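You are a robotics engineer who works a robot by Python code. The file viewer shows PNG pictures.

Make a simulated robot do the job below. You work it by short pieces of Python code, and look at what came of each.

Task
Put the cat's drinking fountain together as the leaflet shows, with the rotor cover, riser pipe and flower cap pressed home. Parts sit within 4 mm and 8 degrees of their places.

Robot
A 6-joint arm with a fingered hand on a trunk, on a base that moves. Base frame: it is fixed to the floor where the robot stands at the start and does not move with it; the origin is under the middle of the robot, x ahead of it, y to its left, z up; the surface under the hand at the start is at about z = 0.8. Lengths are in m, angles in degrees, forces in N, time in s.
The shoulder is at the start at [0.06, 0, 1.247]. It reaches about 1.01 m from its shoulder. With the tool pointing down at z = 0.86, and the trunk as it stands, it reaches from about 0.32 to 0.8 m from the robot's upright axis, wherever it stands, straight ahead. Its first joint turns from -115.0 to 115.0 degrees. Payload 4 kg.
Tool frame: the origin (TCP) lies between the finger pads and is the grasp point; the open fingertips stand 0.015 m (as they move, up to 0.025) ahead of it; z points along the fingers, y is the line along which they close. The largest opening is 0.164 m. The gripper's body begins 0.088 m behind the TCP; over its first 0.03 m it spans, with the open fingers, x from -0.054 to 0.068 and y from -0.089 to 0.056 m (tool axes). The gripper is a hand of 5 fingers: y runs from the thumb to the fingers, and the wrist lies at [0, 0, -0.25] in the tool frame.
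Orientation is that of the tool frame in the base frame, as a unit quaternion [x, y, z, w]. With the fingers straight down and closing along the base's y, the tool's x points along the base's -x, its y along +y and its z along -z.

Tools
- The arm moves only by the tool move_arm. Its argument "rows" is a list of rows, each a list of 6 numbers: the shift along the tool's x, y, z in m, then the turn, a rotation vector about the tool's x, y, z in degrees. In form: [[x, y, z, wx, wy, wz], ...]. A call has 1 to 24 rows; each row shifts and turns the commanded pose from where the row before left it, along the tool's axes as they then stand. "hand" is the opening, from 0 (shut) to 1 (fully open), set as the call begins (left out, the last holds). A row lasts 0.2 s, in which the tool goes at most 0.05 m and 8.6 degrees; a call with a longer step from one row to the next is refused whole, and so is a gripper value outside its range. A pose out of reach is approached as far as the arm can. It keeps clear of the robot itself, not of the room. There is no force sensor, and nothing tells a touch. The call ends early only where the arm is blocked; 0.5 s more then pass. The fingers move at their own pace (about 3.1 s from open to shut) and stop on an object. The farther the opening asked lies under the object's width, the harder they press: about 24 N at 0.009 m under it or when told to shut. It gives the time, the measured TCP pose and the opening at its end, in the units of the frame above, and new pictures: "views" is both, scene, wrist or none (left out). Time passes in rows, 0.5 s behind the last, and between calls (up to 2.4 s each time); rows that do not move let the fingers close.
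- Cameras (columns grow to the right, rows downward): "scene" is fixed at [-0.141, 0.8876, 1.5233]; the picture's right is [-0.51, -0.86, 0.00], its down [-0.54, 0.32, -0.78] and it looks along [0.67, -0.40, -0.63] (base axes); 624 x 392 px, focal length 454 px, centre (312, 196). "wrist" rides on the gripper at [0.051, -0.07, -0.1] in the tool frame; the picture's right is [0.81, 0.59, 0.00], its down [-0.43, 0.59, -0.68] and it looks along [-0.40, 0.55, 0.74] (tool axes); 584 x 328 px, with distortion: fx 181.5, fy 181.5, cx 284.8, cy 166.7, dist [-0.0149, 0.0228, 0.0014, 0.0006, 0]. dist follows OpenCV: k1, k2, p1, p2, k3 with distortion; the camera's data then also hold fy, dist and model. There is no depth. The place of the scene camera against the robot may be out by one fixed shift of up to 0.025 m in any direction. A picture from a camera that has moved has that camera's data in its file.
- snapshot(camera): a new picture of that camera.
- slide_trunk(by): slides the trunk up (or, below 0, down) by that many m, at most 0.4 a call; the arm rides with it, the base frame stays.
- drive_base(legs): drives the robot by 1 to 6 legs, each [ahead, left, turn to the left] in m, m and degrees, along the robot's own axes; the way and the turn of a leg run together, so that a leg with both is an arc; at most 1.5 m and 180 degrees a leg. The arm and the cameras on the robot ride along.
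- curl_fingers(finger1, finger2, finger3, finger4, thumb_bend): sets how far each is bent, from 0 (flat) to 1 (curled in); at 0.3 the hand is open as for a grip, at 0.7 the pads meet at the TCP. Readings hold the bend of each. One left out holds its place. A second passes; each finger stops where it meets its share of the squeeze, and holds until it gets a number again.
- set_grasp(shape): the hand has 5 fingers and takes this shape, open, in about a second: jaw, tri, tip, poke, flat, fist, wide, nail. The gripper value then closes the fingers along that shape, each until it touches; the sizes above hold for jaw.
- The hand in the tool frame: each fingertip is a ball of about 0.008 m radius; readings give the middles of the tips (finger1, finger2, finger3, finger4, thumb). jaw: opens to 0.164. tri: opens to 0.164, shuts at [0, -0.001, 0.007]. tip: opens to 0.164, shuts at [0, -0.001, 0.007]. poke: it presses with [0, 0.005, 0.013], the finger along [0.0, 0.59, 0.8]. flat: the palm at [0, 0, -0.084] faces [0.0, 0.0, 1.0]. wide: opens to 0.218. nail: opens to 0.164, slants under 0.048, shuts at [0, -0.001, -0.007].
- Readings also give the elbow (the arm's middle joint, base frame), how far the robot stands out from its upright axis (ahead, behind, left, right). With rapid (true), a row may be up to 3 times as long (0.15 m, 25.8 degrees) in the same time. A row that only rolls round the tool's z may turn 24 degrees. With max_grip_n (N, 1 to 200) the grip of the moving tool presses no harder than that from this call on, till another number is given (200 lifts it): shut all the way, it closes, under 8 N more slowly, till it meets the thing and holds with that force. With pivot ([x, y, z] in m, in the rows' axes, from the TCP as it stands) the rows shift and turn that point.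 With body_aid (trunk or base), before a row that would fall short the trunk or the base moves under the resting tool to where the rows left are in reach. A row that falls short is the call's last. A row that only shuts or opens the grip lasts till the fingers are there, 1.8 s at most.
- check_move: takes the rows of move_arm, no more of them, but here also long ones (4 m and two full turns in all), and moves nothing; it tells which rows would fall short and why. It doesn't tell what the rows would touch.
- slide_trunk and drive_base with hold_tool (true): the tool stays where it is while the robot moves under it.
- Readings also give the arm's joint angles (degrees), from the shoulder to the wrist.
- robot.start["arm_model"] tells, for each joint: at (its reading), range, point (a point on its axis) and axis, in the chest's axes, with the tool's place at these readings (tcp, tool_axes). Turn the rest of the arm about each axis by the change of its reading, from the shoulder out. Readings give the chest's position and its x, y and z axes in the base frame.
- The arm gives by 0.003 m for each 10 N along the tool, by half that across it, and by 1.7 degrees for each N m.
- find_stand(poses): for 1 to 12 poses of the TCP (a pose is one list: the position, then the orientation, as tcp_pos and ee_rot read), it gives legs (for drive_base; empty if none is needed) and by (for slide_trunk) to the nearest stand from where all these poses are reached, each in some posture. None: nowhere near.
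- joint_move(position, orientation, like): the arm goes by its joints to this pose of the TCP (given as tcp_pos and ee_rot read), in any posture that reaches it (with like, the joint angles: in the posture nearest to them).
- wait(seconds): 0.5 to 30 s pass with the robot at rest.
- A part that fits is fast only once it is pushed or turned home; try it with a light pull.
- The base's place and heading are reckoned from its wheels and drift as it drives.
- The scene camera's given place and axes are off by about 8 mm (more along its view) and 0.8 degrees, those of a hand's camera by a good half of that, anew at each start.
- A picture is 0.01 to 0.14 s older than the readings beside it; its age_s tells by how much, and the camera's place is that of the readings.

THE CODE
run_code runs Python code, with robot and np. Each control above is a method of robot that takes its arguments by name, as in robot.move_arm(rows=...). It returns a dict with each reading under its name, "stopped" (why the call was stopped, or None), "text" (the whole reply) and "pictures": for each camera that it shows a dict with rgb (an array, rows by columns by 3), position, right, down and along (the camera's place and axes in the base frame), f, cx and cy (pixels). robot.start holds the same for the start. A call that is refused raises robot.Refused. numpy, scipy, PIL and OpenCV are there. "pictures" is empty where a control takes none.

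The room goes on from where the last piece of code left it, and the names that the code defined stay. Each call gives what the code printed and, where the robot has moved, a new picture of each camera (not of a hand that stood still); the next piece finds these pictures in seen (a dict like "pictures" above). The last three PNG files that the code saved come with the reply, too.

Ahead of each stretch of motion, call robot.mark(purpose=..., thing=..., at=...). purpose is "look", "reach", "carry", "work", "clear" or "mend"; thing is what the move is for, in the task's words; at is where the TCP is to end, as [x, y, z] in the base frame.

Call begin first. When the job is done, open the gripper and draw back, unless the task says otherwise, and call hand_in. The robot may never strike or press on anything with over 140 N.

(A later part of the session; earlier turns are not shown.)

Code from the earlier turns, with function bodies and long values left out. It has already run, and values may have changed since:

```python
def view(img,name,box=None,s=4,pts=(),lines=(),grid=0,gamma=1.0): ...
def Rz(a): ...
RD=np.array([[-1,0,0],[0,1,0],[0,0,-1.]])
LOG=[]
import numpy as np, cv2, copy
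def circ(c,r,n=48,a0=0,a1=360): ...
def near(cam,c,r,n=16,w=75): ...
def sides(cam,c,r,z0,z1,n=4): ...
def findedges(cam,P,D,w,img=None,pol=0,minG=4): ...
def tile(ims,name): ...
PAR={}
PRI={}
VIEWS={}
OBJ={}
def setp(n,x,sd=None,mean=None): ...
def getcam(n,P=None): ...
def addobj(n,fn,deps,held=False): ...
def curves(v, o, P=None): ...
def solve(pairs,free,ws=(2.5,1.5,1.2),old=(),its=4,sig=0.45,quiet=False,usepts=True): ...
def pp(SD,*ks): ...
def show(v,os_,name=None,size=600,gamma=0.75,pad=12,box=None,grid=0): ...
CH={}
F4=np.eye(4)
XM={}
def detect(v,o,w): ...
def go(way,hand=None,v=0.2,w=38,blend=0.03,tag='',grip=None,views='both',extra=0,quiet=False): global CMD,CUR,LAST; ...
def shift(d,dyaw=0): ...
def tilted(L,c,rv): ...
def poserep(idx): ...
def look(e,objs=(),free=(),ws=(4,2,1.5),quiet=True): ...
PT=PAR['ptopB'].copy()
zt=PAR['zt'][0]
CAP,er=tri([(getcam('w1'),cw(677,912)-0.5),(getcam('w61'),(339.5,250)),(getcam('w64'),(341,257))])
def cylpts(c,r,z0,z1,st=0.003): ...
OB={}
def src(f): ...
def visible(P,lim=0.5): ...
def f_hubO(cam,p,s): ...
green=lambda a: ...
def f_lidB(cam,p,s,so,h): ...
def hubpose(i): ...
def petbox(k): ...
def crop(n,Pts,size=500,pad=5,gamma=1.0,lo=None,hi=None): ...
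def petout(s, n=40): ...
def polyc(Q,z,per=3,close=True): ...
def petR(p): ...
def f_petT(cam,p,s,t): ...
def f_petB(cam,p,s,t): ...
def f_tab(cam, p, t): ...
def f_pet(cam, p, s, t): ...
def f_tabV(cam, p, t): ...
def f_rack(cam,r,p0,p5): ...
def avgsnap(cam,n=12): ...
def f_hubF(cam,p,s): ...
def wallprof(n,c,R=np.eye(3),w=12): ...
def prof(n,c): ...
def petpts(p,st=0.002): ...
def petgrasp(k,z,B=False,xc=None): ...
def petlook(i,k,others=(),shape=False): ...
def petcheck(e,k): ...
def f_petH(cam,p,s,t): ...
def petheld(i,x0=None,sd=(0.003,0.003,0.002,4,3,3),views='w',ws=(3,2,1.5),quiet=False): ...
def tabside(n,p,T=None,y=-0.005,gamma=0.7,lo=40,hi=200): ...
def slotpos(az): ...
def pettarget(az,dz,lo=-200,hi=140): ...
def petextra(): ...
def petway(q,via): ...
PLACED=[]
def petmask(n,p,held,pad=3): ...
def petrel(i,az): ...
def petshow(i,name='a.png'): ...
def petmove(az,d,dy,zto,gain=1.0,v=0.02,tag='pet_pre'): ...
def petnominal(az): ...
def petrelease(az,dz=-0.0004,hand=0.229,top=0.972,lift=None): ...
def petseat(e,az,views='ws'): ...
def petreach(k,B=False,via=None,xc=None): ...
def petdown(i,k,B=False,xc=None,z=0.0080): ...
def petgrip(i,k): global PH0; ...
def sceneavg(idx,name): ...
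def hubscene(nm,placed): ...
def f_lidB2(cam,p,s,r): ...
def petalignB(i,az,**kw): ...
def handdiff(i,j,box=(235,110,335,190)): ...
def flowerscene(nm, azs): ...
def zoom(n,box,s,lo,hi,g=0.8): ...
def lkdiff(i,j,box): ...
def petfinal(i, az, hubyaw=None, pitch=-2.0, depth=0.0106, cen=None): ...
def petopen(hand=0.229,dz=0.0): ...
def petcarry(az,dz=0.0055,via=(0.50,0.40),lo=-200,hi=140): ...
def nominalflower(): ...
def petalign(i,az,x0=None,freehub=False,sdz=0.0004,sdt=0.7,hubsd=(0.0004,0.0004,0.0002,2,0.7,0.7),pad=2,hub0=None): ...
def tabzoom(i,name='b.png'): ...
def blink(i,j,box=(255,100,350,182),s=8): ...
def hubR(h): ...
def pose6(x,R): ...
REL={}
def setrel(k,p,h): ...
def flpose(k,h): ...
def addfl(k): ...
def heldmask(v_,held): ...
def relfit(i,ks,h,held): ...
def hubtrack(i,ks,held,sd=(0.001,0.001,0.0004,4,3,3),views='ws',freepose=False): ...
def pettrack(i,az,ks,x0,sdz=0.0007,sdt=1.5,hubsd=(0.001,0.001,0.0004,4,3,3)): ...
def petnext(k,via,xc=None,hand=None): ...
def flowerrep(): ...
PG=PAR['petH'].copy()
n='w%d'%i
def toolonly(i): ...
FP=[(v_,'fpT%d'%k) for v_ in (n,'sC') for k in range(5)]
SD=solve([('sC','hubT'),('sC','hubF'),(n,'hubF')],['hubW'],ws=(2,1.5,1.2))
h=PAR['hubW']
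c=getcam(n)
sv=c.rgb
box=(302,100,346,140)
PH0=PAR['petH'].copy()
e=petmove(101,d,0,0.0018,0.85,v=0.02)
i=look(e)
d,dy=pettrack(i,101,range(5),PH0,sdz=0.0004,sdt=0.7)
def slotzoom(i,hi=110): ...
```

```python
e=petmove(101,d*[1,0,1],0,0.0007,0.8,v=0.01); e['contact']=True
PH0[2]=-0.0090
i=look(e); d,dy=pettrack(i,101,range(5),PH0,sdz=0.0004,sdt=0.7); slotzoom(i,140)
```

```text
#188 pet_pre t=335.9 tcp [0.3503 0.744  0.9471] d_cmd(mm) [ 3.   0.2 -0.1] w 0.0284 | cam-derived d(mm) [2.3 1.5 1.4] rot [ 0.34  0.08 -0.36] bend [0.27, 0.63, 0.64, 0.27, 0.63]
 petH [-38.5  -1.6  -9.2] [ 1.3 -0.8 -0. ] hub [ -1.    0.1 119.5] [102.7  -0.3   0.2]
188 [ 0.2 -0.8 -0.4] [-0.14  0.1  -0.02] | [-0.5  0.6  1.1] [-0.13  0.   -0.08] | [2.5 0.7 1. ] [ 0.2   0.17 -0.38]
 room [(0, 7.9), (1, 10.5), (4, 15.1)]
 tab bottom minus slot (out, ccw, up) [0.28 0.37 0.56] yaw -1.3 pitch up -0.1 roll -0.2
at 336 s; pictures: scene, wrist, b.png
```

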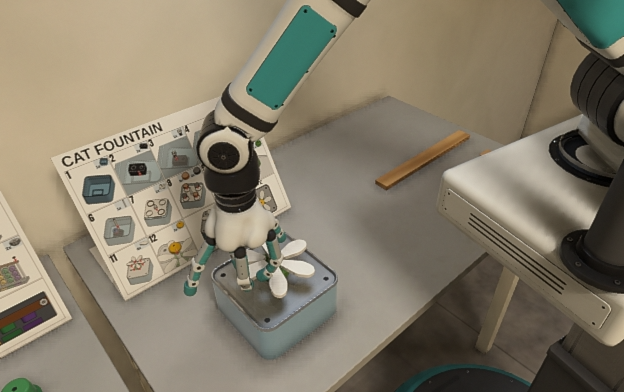

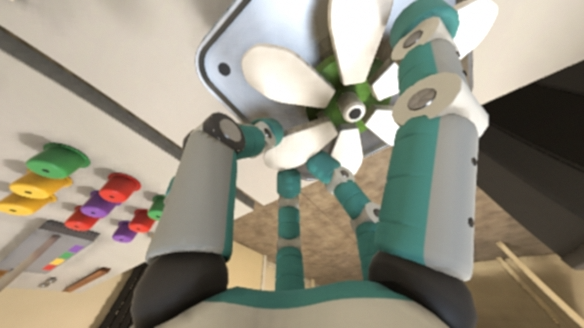

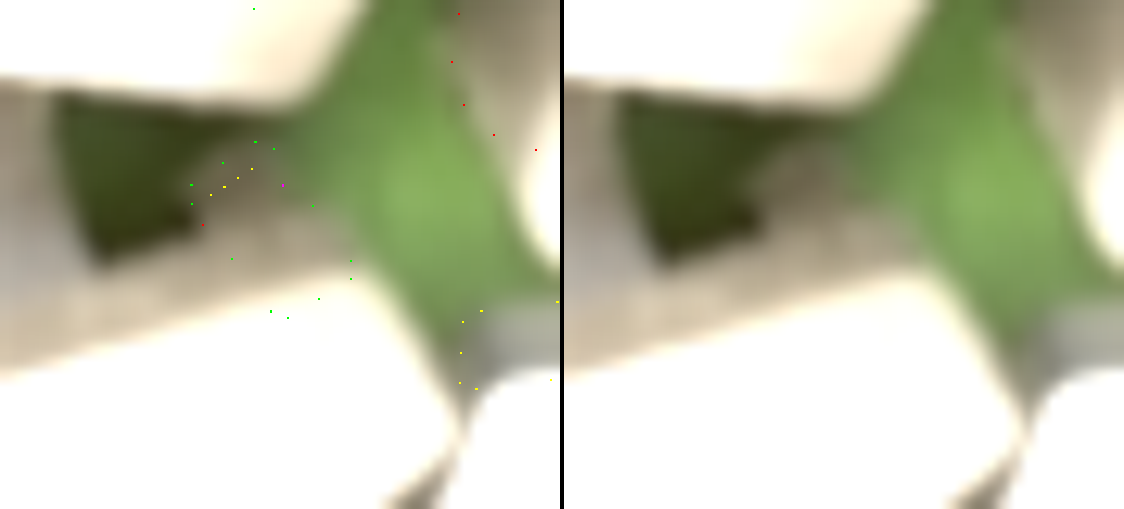

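```python
X1=PAR['petH'].copy(); i0=i
s,a=slotpos(101); c=Rz(a)@[-0.00005,-0.0005,0]
e=go([shift(c+[0,0,-0.0003]),shift(c+[0,0,-0.0036])],v=0.008,blend=0.0003,tag='pet_in1',extra=1); e['contact']=True
i=look(e); d,dy=pettrack(i,101,range(5),X1,sdz=0.0008,sdt=1.5); slotzoom(i,140)
tile([blink(i0,i),view(getcam('w%d'%i).rgb,None,(255,100,350,182),8)],'a.png')
```

```text
#189 pet_in1 t=337.3 tcp [0.3494 0.744  0.9435] d_cmd(mm) [ 1.6  0.1 -0.1] w 0.0284 | cam-derived d(mm) [2.6 1.5 1.3] rot [ 0.37  0.16 -0.32] bend [0.27, 0.63, 0.64, 0.27, 0.63]
 petH [-38.2  -2.1  -9.3] [ 1.8 -0.9 -0.3] hub [ -0.9  -0.2 119.5] [103.5  -0.2   0.1]
189 [-0.7 -1.3 -0.8] [-0.08  0.05 -0.02] | [0.3 0.  0.5] [-0.03  0.04 -0.04] | [1.9 0.1 0.5] [ 0.29  0.2  -0.34]
 room [(0, 4.5), (1, 7.0), (4, 11.7)]
 tab bottom minus slot (out, ccw, up) [ 0.35 -0.15 -3.74] yaw -1.5 pitch up 0.2 roll -0.3
at 337 s; pictures: scene, wrist, b.png, a.png
```

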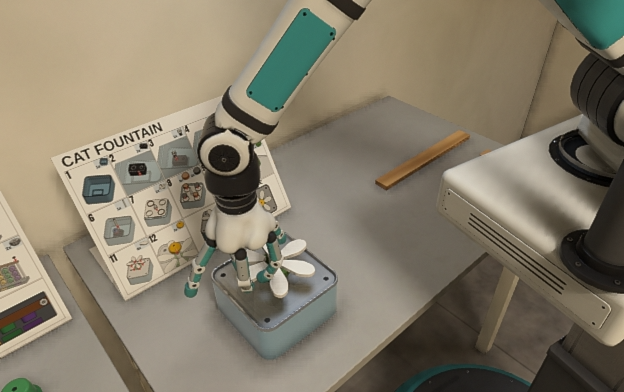

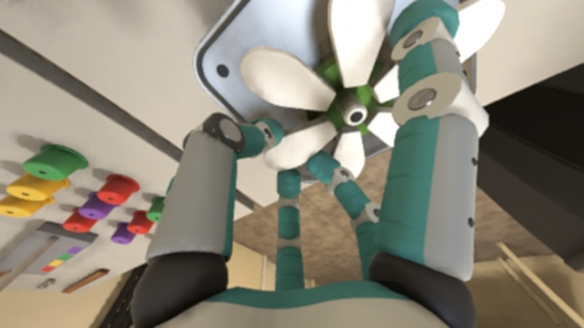

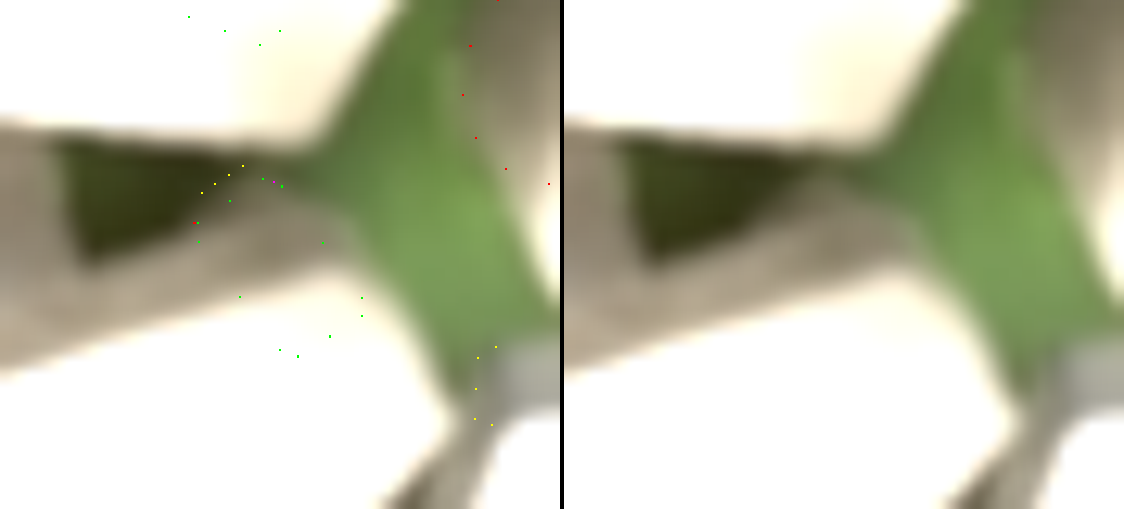

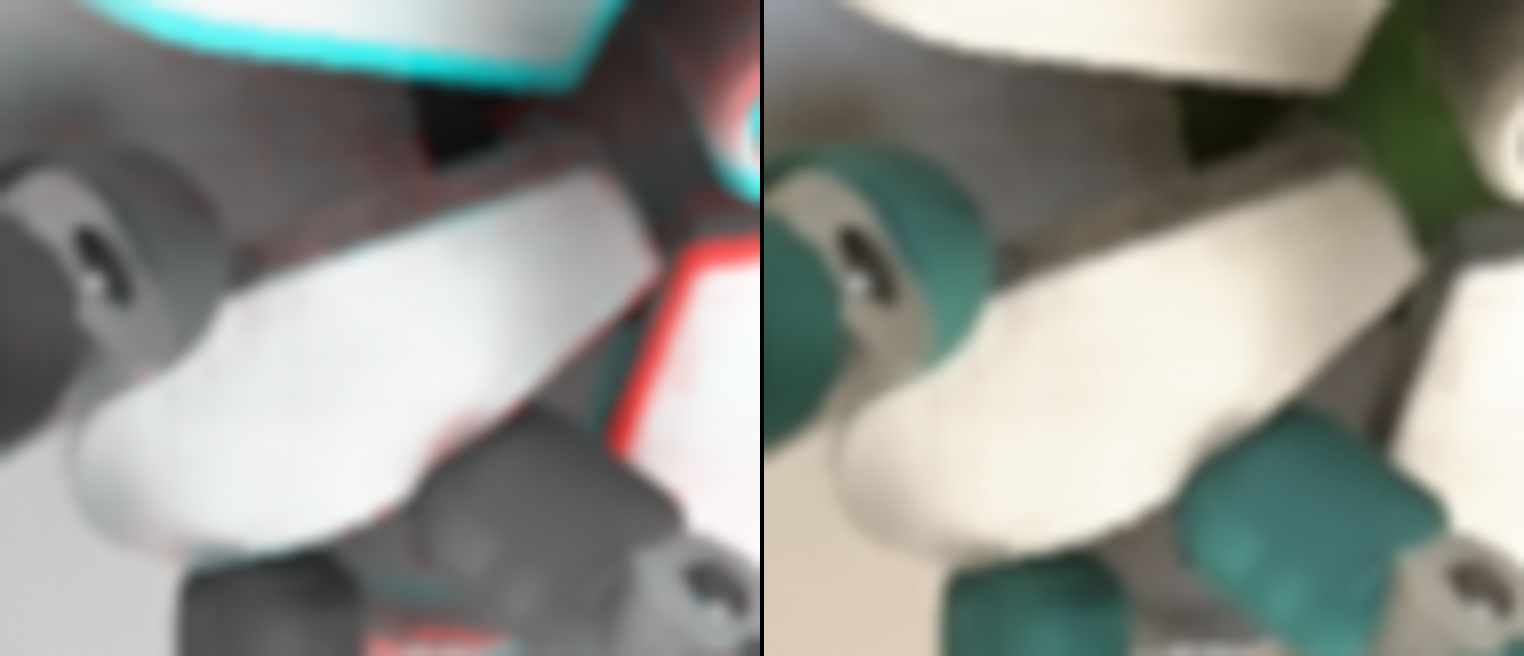

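```python
X1=PAR['petH'].copy(); PAR['petH'][4]=-1.2
q=petfinal(i,101,hubyaw=99.6,depth=0.0090,pitch=-2.4,cen=PT[:2]+[-0.0004,0.0])
e=go([q],v=0.012,w=6,tag='pet_in2',extra=1); e['contact']=True
i=look(e); PAR['hubW'][3]=101
for k in REL: PLACED[k]=flpose(k,PAR['hubW'])
d,dy=pettrack(i,101,range(5),X1)
tile([show(c+str(i),['petHT']+['flr%d'%k for k in range(5)],size=750,pad=5,gamma=0.9) for c in 'ws'],'a.png')
```

```text
move [ 3.1  1.2 -6.8] [-2.4 -2.6  0.2]
#190 pet_in2 t=338.6 tcp [0.3517 0.7448 0.9366] d_cmd(mm) [ 0.8 -0.3 -0.1] w 0.0284 | cam-derived d(mm) [2.3 1.6 1.5] rot [ 0.18 -0.2   0.1 ] bend [0.27, 0.63, 0.64, 0.27, 0.63]
 petH [-38.2  -1.9  -9. ] [ 1.7 -0.8  0.4] hub [ -0.2  -0.5 119.8] [100.5  -0.    0.1]
190 [-0.6 -1.4 -0.5] [-0.06  0.04 -0.01] | [0.9 0.5 1.2] [ 0.06 -0.11  0.06] | [1.8 0.2 1. ] [ 0.12 -0.15  0.09]
 room [(0, 1.6), (1, 2.5), (4, 8.2)]
 tab bottom minus slot (out, ccw, up) [-0.03 -0.2  -8.41] yaw -0.6 pitch up -3.3 roll 0.1
at 339 s; pictures: scene, wrist, a.png
```

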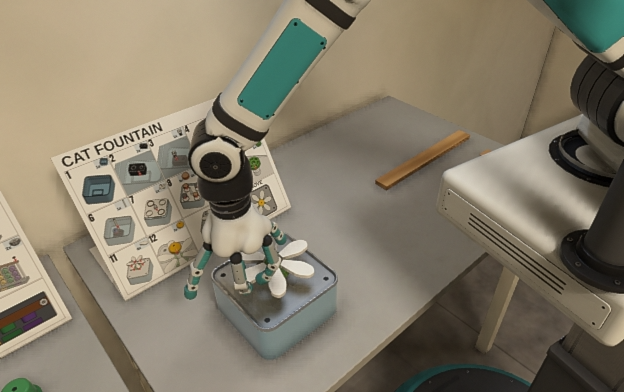

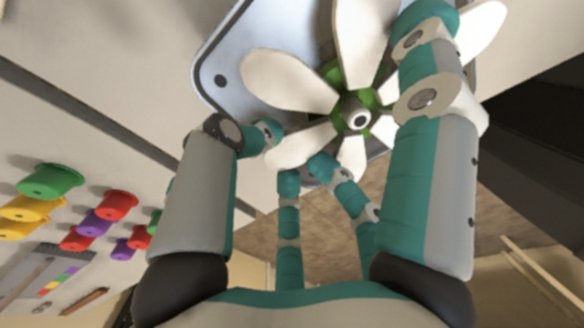

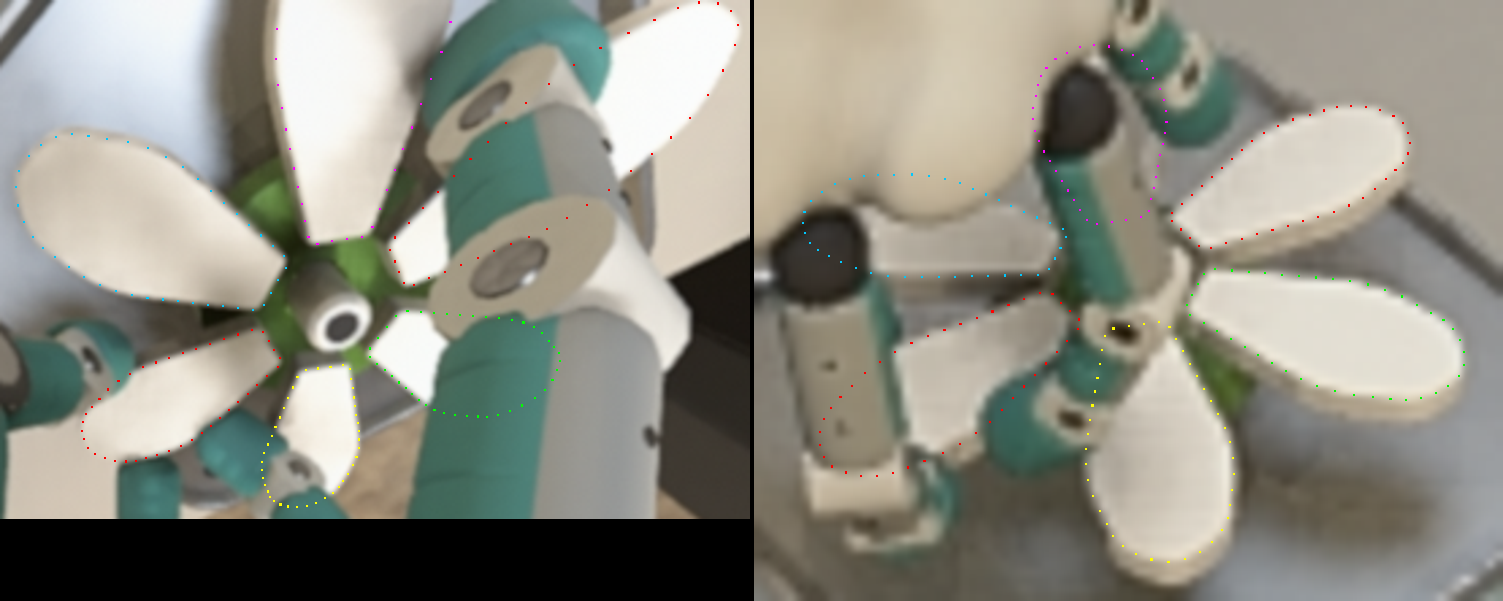

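```python
import inspect
e=petopen(hand=0.207,dz=-0.0006)
print(len(LOG)-1, e['r']['width'])
```

```text
#191 pet_open t=339.8 tcp [0.3527 0.7455 0.9347] d_cmd(mm) [ 1.8  0.4 -1.4] w 0.0333 bend [0.27, 0.62, 0.63, 0.27, 0.61]
[[0.0887, -0.0282, 0.0046], [0.0148, 0.0197, 0.0076], [-0.0138, 0.0191, 0.0067], [-0.0906, -0.0288, 0.0055], [-0.0001, -0.0254, 0.0075]]
191 0.0333
at 340 s; pictures: scene, wrist
```

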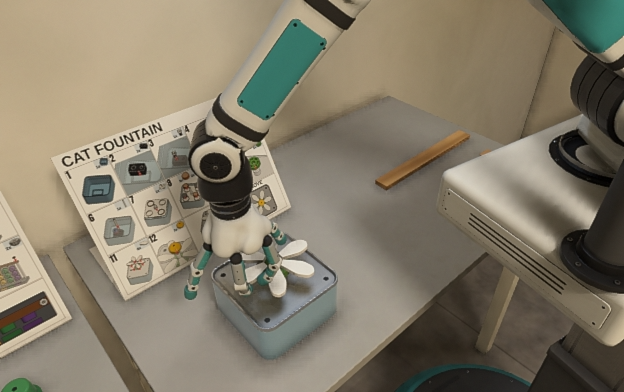

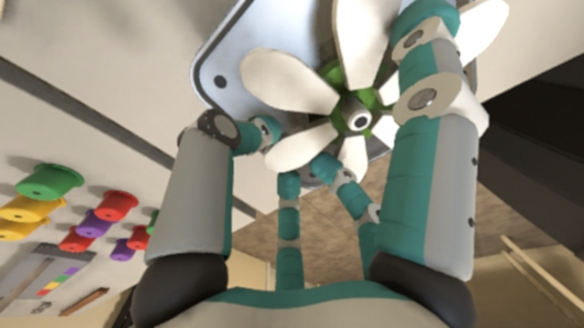

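```python
print(CAP)
Pc=cylpts(CAP,0.022,zt,zt+0.016)
L=visible(Pc,0.5); print(L)
names=[l[0] for l in L[:8]]
Pb=cylpts(CAP,0.045,zt,zt+0.02)
ims=[crop(n,Pb,380) for n in names]
tile(ims[:4],'a.png'); tile(ims[4:8],'b.png')
```

```text
[0.8042 0.4966 0.8072]
[('w82', np.float64(0.278), np.float64(0.63), 35), ('w110', np.float64(0.497), np.float64(1.0), 28), ('w107', np.float64(0.497), np.float64(1.0), 27), ('w139', np.float64(0.593), np.float64(1.0), 26), ('w138', np.float64(0.597), np.float64(1.0), 25), ('w136', np.float64(0.601), np.float64(0.99), 24), ('w137', np.float64(0.599), np.float64(1.0), 24), ('w161', np.float64(0.525), np.float64(1.0), 23), ('w154', np.float64(0.533), np.float64(1.0), 22), ('w156', np.float64(0.533), np.float64(1.0), 22), ('w157', np.float64(0.531), np.float64(1.0), 22), ('w158', np.float64(0.532), np.float64(1.0), 22), ('w159', np.float64(0.531), np.float64(1.0), 22), ('w160', np.float64(0.528), np.float64(1.0), 22), ('w155', np.float64(0.534), np.float64(1.0), 21), ('w62', np.float64(0.405), np.float64(0.82), 20), ('w73', np.float64(0.64), np.float64(1.0), 20), ('w76', np.float64(0.636), np.float64(1.0), 20), ('w145', np.float64(0.626), np.float64(1.0), 20), ('w146', np.float64(0.626), np.float64(1.0), 20), ('w147', np.float64(0.626), np.float64(1.0), 20), ('w148', np.float64(0.623), np.float64(1.0), 20), ('w64', np.float64(0.414), np.float64(0.74), 19), ('w150', np.float64(0.636), np.float64(1.0), 19), ('w61', np.float64(0.421), np.float64(1.0), 18), ('w183', np.float64(0.467), np.float64(1.0), 16), ('w179', np.float64(0.587), np.float64(0.59), 13), ('w180', np.float64(0.583), np.float64(0.59), 13), ('w175', np.float64(0.59), np.float64(0.58), 12), ('w176', np.float64(0.588), np.float64(0.57), 12), ('w177', np.float64(0.587), np.float64(0.55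), 12), ('w178', np.float64(0.588), np.float64(0.56), 12), ('w0', np.float64(0.683), np.float64(1.0), 10), ('w1', np.float64(0.683), np.float64(1.0), 10)]
at 340 s; pictures: a.png, b.png
```

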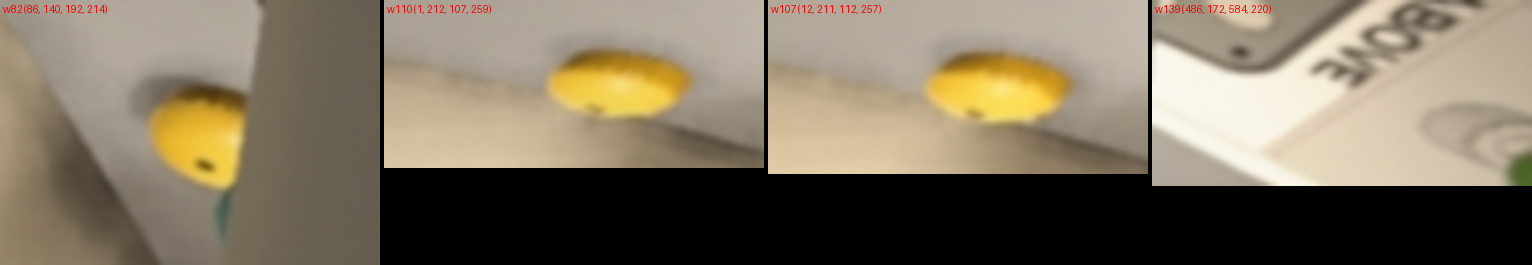

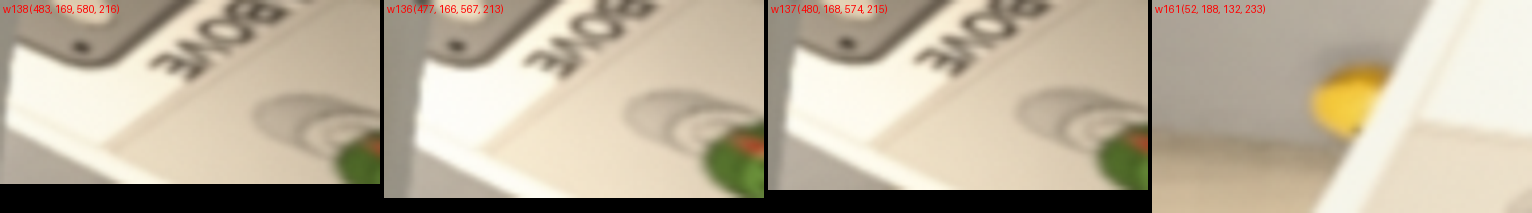

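```python
names=['w62','w64','w61','w73','w76','w183','w154','w0']
ims=[crop(n,Pb,380) for n in names]
tile(ims[:4],'a.png'); tile(ims[4:8],'b.png')
tile([view(getcam('w82').rgb,None,None,1.4),view(getcam('w110').rgb,None,None,1.4)],'c.png')
```

```text
at 340 s; pictures: a.png, b.png, c.png
```

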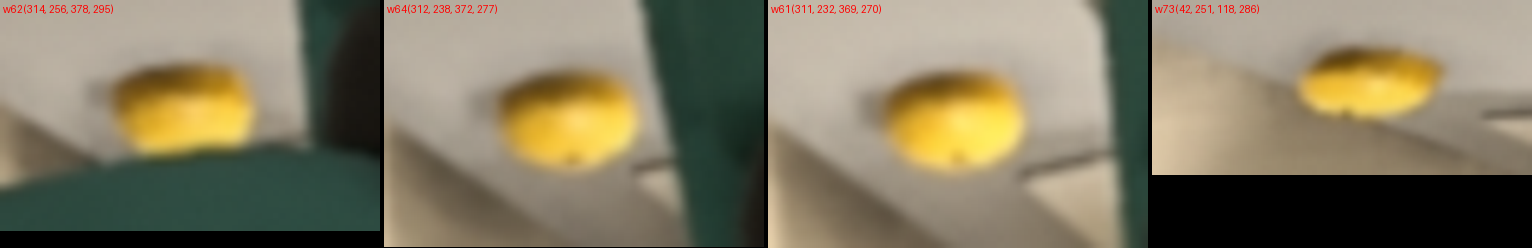

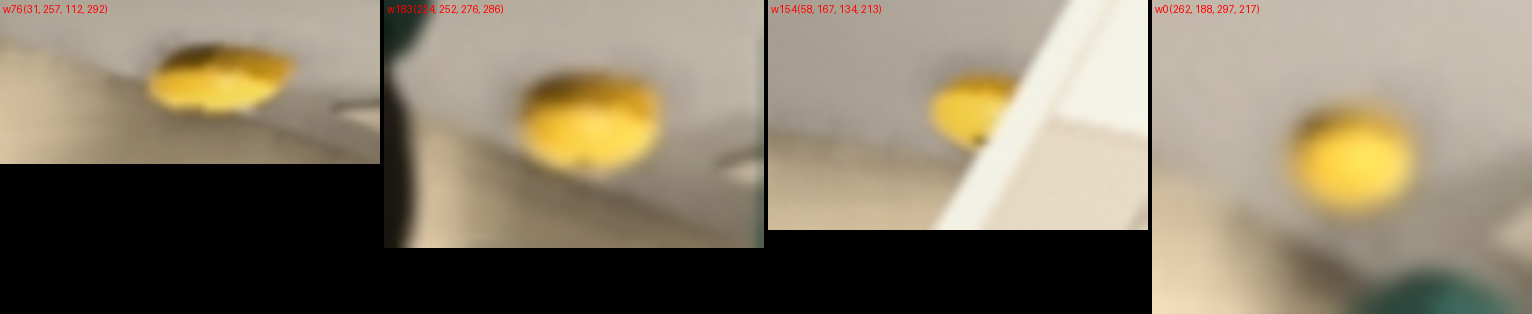

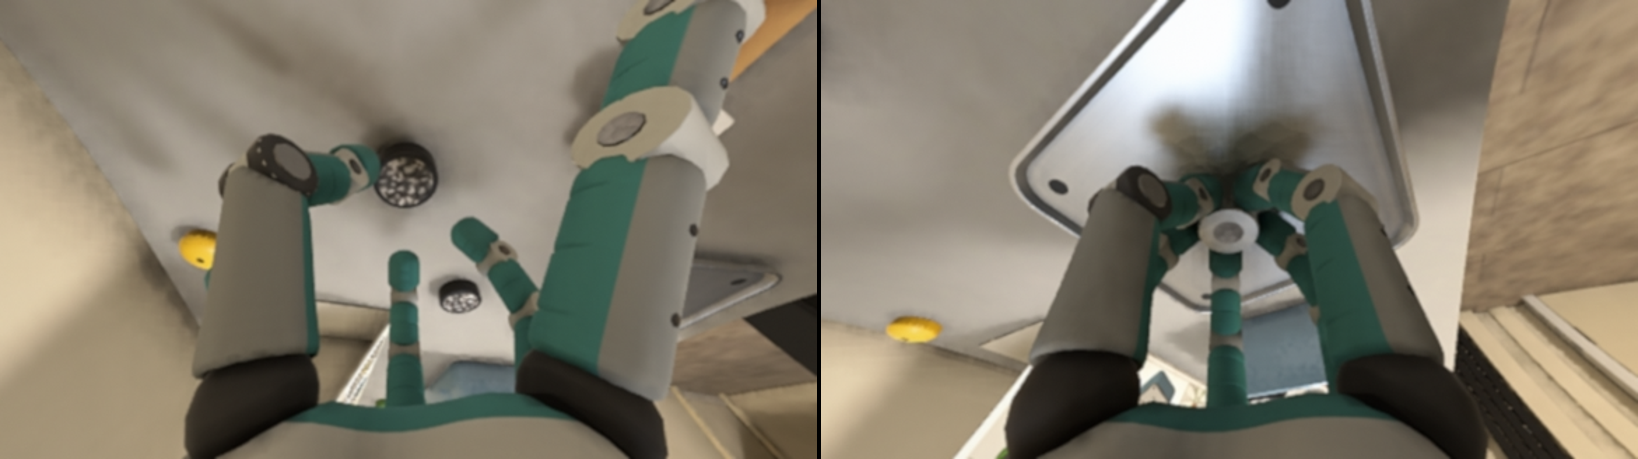

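```python
print(circ((0,0,0),1,4)); 
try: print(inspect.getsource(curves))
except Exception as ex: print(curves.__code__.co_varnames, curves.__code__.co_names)
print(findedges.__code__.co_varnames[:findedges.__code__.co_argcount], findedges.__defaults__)
print(OBJ['hubT'], OBJ['petHT'])
print({k:(VIEWS[k].keys()) for k in ['w82']})
print(PAR['p82'],PAR['p110'],PAR['p61'],PAR['p183'])
print(F4, RD)
```

```text
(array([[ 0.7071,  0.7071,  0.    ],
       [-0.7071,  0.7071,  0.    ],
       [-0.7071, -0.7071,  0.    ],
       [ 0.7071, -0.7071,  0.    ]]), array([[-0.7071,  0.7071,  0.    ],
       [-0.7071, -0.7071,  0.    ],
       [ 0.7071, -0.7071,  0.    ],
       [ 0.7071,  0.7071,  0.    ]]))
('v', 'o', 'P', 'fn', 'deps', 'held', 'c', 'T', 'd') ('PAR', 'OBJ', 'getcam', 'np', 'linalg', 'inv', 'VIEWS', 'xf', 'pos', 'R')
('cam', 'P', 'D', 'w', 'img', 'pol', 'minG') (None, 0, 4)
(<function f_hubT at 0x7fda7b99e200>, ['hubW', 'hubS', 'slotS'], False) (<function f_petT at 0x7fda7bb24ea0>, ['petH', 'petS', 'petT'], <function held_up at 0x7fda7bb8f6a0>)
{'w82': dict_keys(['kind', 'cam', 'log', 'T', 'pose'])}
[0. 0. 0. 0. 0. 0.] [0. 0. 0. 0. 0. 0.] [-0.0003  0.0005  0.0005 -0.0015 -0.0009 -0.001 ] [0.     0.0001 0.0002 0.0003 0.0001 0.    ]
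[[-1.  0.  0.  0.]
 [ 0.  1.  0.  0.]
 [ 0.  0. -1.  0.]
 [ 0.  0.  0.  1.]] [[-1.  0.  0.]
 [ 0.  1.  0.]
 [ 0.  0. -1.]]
at 340 s; pictures: none, as the robot has not moved
```

```python
def ellsil(cam,c,R,H,n=40):
    S=np.array([R,R,H]); cp=(cam.pos-c)/S; d=np.linalg.norm(cp); a=cp/d
    u=np.cross([0,0,1.0],a); u/=np.linalg.norm(u); v=np.cross(a,u)
    t=np.radians(np.linspace(0,360,n,endpoint=False)+180/n); rr=np.sqrt(1-1/d**2)
    Q=a/d+rr*(np.cos(t)[:,None]*u+np.sin(t)[:,None]*v); D=-np.sin(t)[:,None]*u+np.cos(t)[:,None]*v
    D=D*S; D/=np.linalg.norm(D,axis=1)[:,None]
    return c+Q*S,D,Q[:,2]>0
def f_cap(cam,p,s):
    # p: x,y,z(bottom),tiltx,tilty ; s: R, skirt h, dome H, hole r
    c=np.array(p[:3]); P,D,ok=ellsil(cam,c+[0,0,s[1]],s[0],s[2])
    L=[(P,D,1,ok),near(cam,c,s[0],16,72)+(1,),sides(cam,c,s[0],c[2]+0.001,c[2]+s[1],3)+(0,)]
    return tilted(L,c,p[3:5])
def f_capHole(cam,p,s):
    c=np.array(p[:3]); return tilted([circ(c+[0,0,s[1]+s[2]*0.99],s[3],12)+(-1,)],c,p[3:5])
setp('cap',[0.8042,0.4966,zt,0,0],[0.01,0.01,0.0005,0.01,0.01]); setp('capS',[0.0195,0.009,0.011,0.002],[0.004,0.004,0.004,0.001])
addobj('cap',f_cap,['cap','capS']); addobj('capHole',f_capHole,['cap','capS'])
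CH['cap']=lambda a:(a[...,0]+a[...,1])/2-a[...,2]
names=['w82','w110','w107','w61','w64','w183','w73','w0']
tile([show(n,['cap','capHole'],size=380) for n in names[:4]],'a.png'); tile([show(n,['cap','capHole'],size=380) for n in names[4:]],'b.png')
```

```text
at 340 s; pictures: a.png, b.png
```

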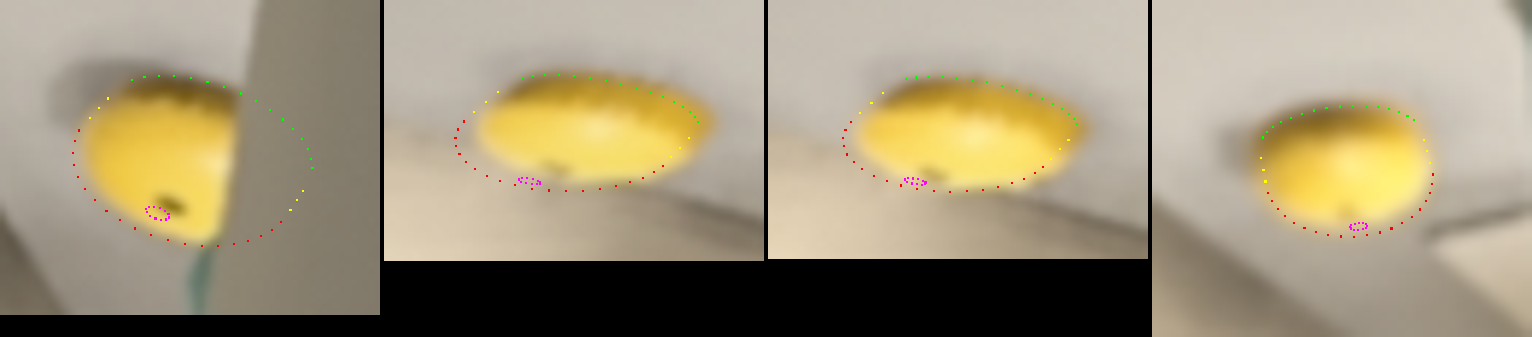

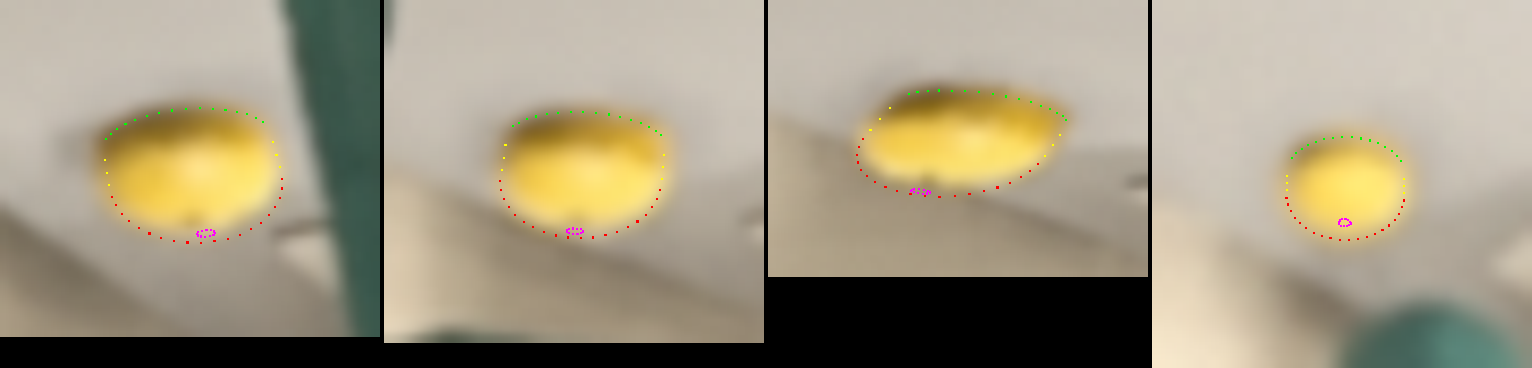

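```python
vs=['w82','w110','w107','w61','w64','w183','w73','w76','w0']
for v_ in vs: XM.pop(v_,None)
SD=solve([(v_,'cap') for v_ in vs],['cap','capS'],ws=(3,2,1.5)); pp(SD)
SD=solve([(v_,'cap') for v_ in vs]+[(v_,'capHole') for v_ in ['w82']],['cap','capS'],ws=(1.5,1.2)); pp(SD)
tile([show(n,['cap','capHole'],size=380) for n in names[:4]],'a.png'); tile([show(n,['cap','capHole'],size=380) for n in names[4:]],'b.png')
```

```text
w82/cap:18,0.32 w110/cap:42,0.38 w107/cap:42,0.47 w61/cap:39,0.12 w64/cap:23,0.12 w183/cap:37,0.13 w73/cap:38,0.30 w76/cap:38,0.32 w0/cap:42,0.25
  cap [ 0.8053  0.4994  0.8005 -0.0002 -0.0004] sd(e-3) [ 0.2  0.2  0.1 10.  10. ]
  capS [0.0194 0.0078 0.0084 0.002 ] sd(e-3) [0.1 0.4 0.6 1. ]
w82/cap:16,0.27 w110/cap:39,0.32 w107/cap:39,0.41 w61/cap:39,0.11 w64/cap:24,0.14 w183/cap:36,0.10 w73/cap:38,0.33 w76/cap:37,0.32 w0/cap:42,0.24 w82/capHole:12,0.29
  cap [ 0.8052  0.4995  0.8006 -0.0001 -0.0005] sd(e-3) [ 0.1  0.2  0.1 10.  10. ]
  capS [0.0195 0.0076 0.0085 0.0026] sd(e-3) [0.1 0.4 0.5 0.3]
at 340 s; pictures: a.png, b.png
```

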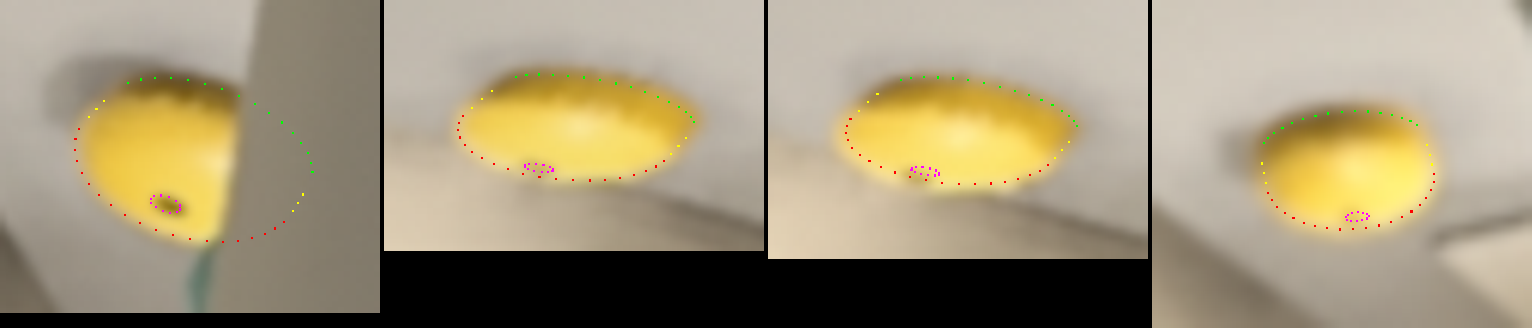

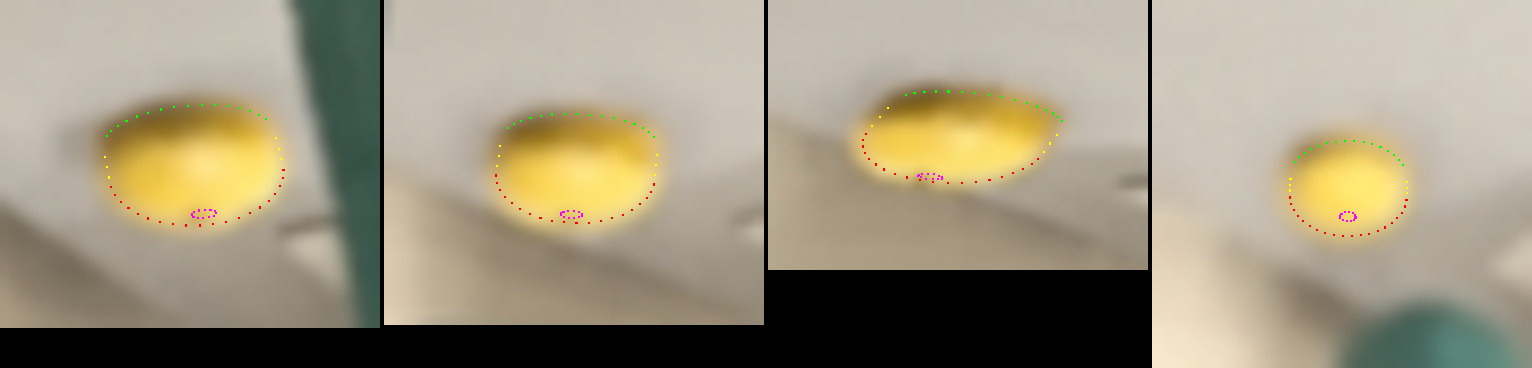

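```python
view(getcam('s0').rgb,'a.png',None,2.4,grid=40,gamma=0.8)
tile([view(getcam('w0').rgb,None,None,1.5,gamma=0.8),view(getcam('w61').rgb,None,None,1.5,gamma=0.8)],'b.png')
tile([view(getcam('w73').rgb,None,None,1.5,gamma=0.8),view(getcam('w183').rgb,None,None,1.5,gamma=0.8)],'c.png')
print(list(OB.keys()))
```

```text
['leaflet', 'basin', 'pipe', 'lid', 'rack', 'holder', 'cap', 'hub', 'fl0', 'fl1', 'fl2', 'fl3', 'fl4']
at 340 s; pictures: a.png, b.png, c.png
```

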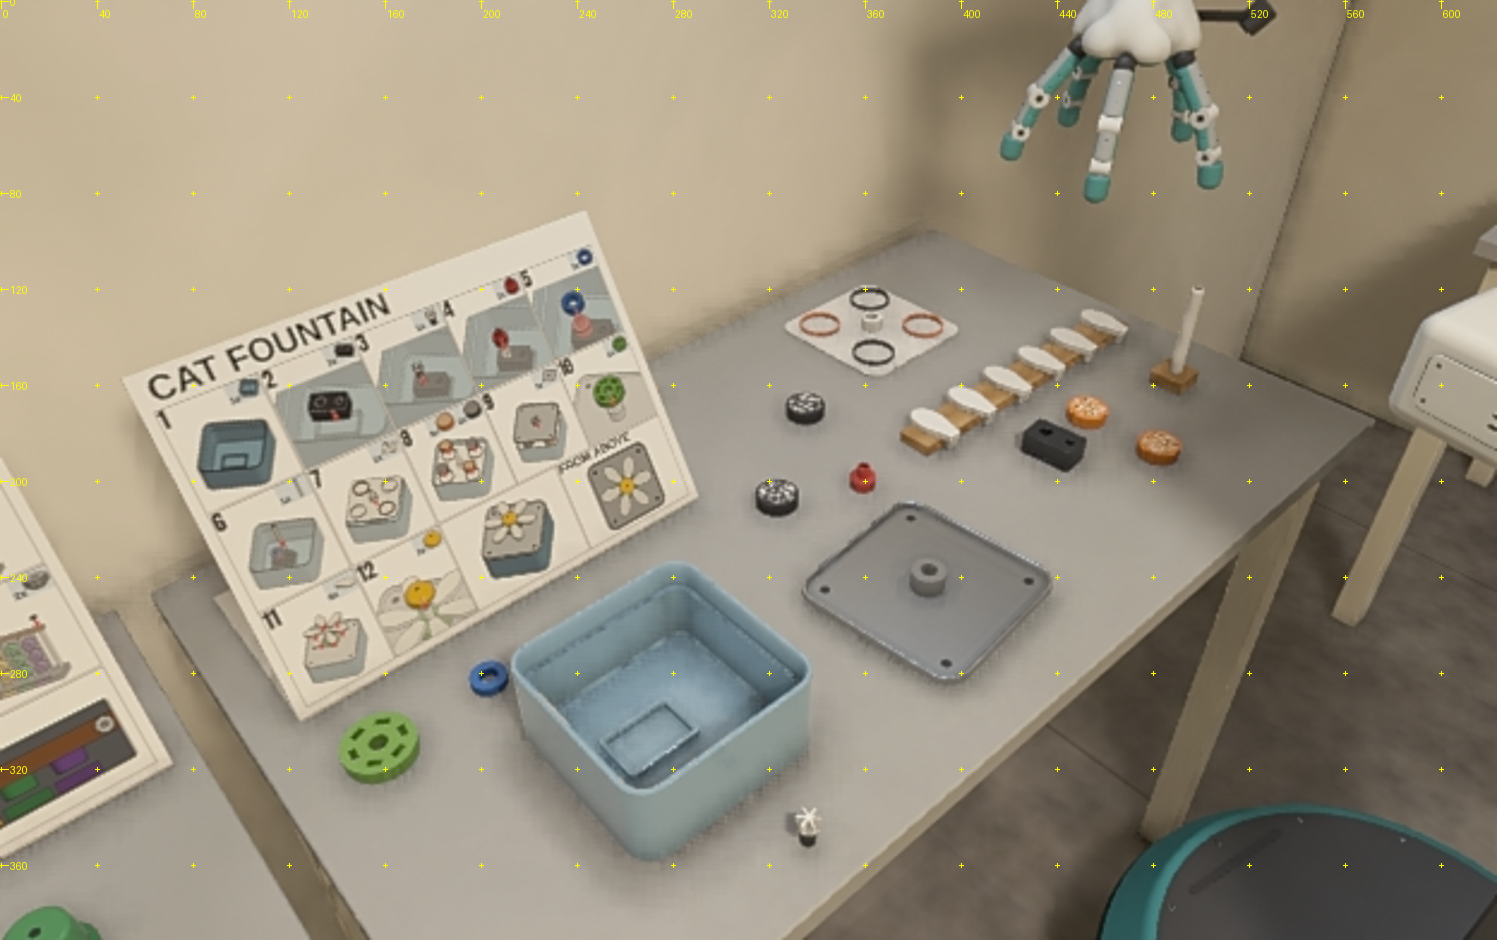

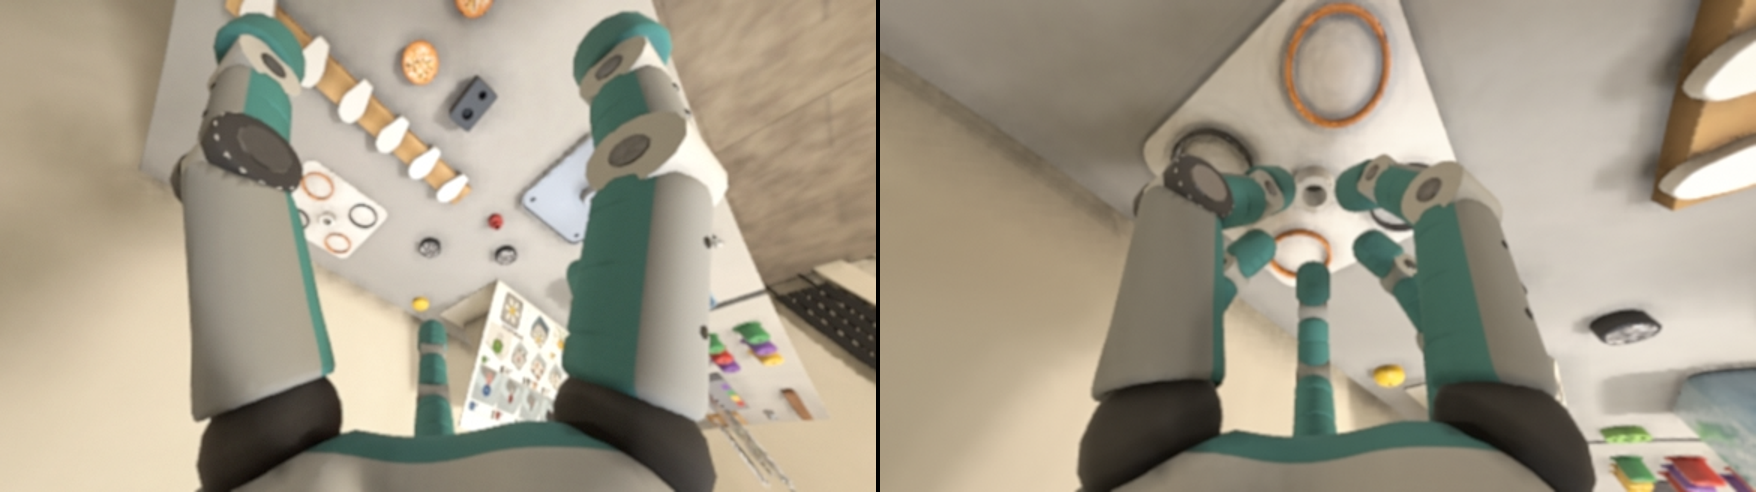

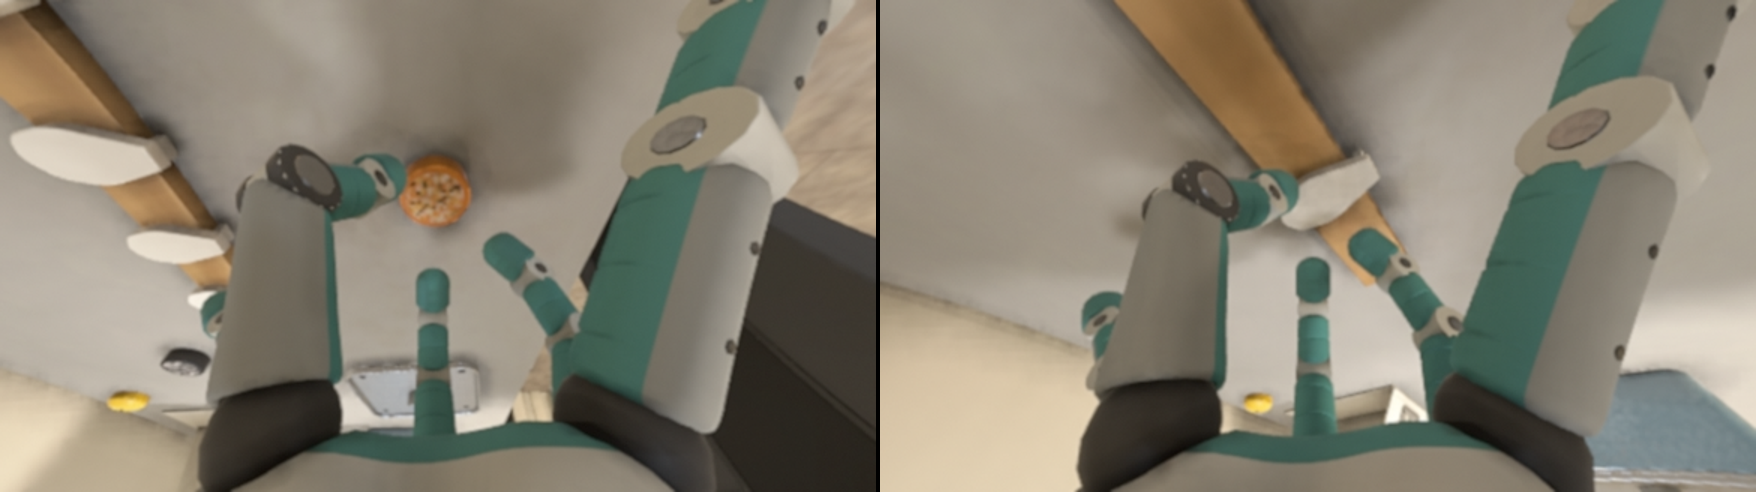

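```python
c=getcam('s0')
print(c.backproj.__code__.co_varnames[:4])
def bp(c,uv,z): 
    d=c.ray(np.array(uv,float)); return c.pos+d*(z-c.pos[2])/d[2]
nrm=np.array([0.978,0.207,0])
for uv,z in [((517.5,149),0),((573,176),zt),((388,95),zt),((63,247),zt),((275,148),zt),((48,255),zt),((573,175),0)]:
    P=bp(c,uv,z); print(uv,P.round(3),round(P@nrm,3))
tile([view(c.rgb,None,(480,0,624,200),4.5,grid=20,gamma=0.7),view(c.rgb,None,(0,200,180,392),4.5,grid=20,gamma=0.7)],'a.png')
```

```text
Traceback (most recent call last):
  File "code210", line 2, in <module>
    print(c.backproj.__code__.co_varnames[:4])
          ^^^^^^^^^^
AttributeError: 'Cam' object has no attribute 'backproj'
at 340 s; pictures: none, as the robot has not moved
```

```python
def bp_(c,uv,z): 
    d=c.ray(np.array(uv,float)); return c.pos+d*(z-c.pos[2])/d[2]
nrm=np.array([0.978,0.207,0])
for uv,z in [((517.5,149),0),((573,176),zt),((388,95),zt),((63,247),zt),((275,148),zt),((48,255),zt),((573,175),0)]:
    P=bp_(c,uv,z); print(uv,P.round(3),round(P@nrm,3))
tile([view(c.rgb,None,(480,0,624,200),4.5,grid=20,gamma=0.7),view(c.rgb,None,(0,200,180,392),4.5,grid=20,gamma=0.7)],'a.png')
```

```text
(517.5, 149) [ 1.231 -1.327  0.   ] 0.93
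(573, 176) [ 0.335 -0.161  0.801] 0.295
(388, 95) [ 0.963 -0.043  0.801] 0.933
(63, 247) [0.752 1.026 0.801] 0.948
(275, 148) [0.867 0.442 0.801] 0.939
(48, 255) [0.743 1.058 0.801] 0.946
(573, 175) [ 0.889 -1.372  0.   ] 0.586
at 340 s; pictures: a.png
```

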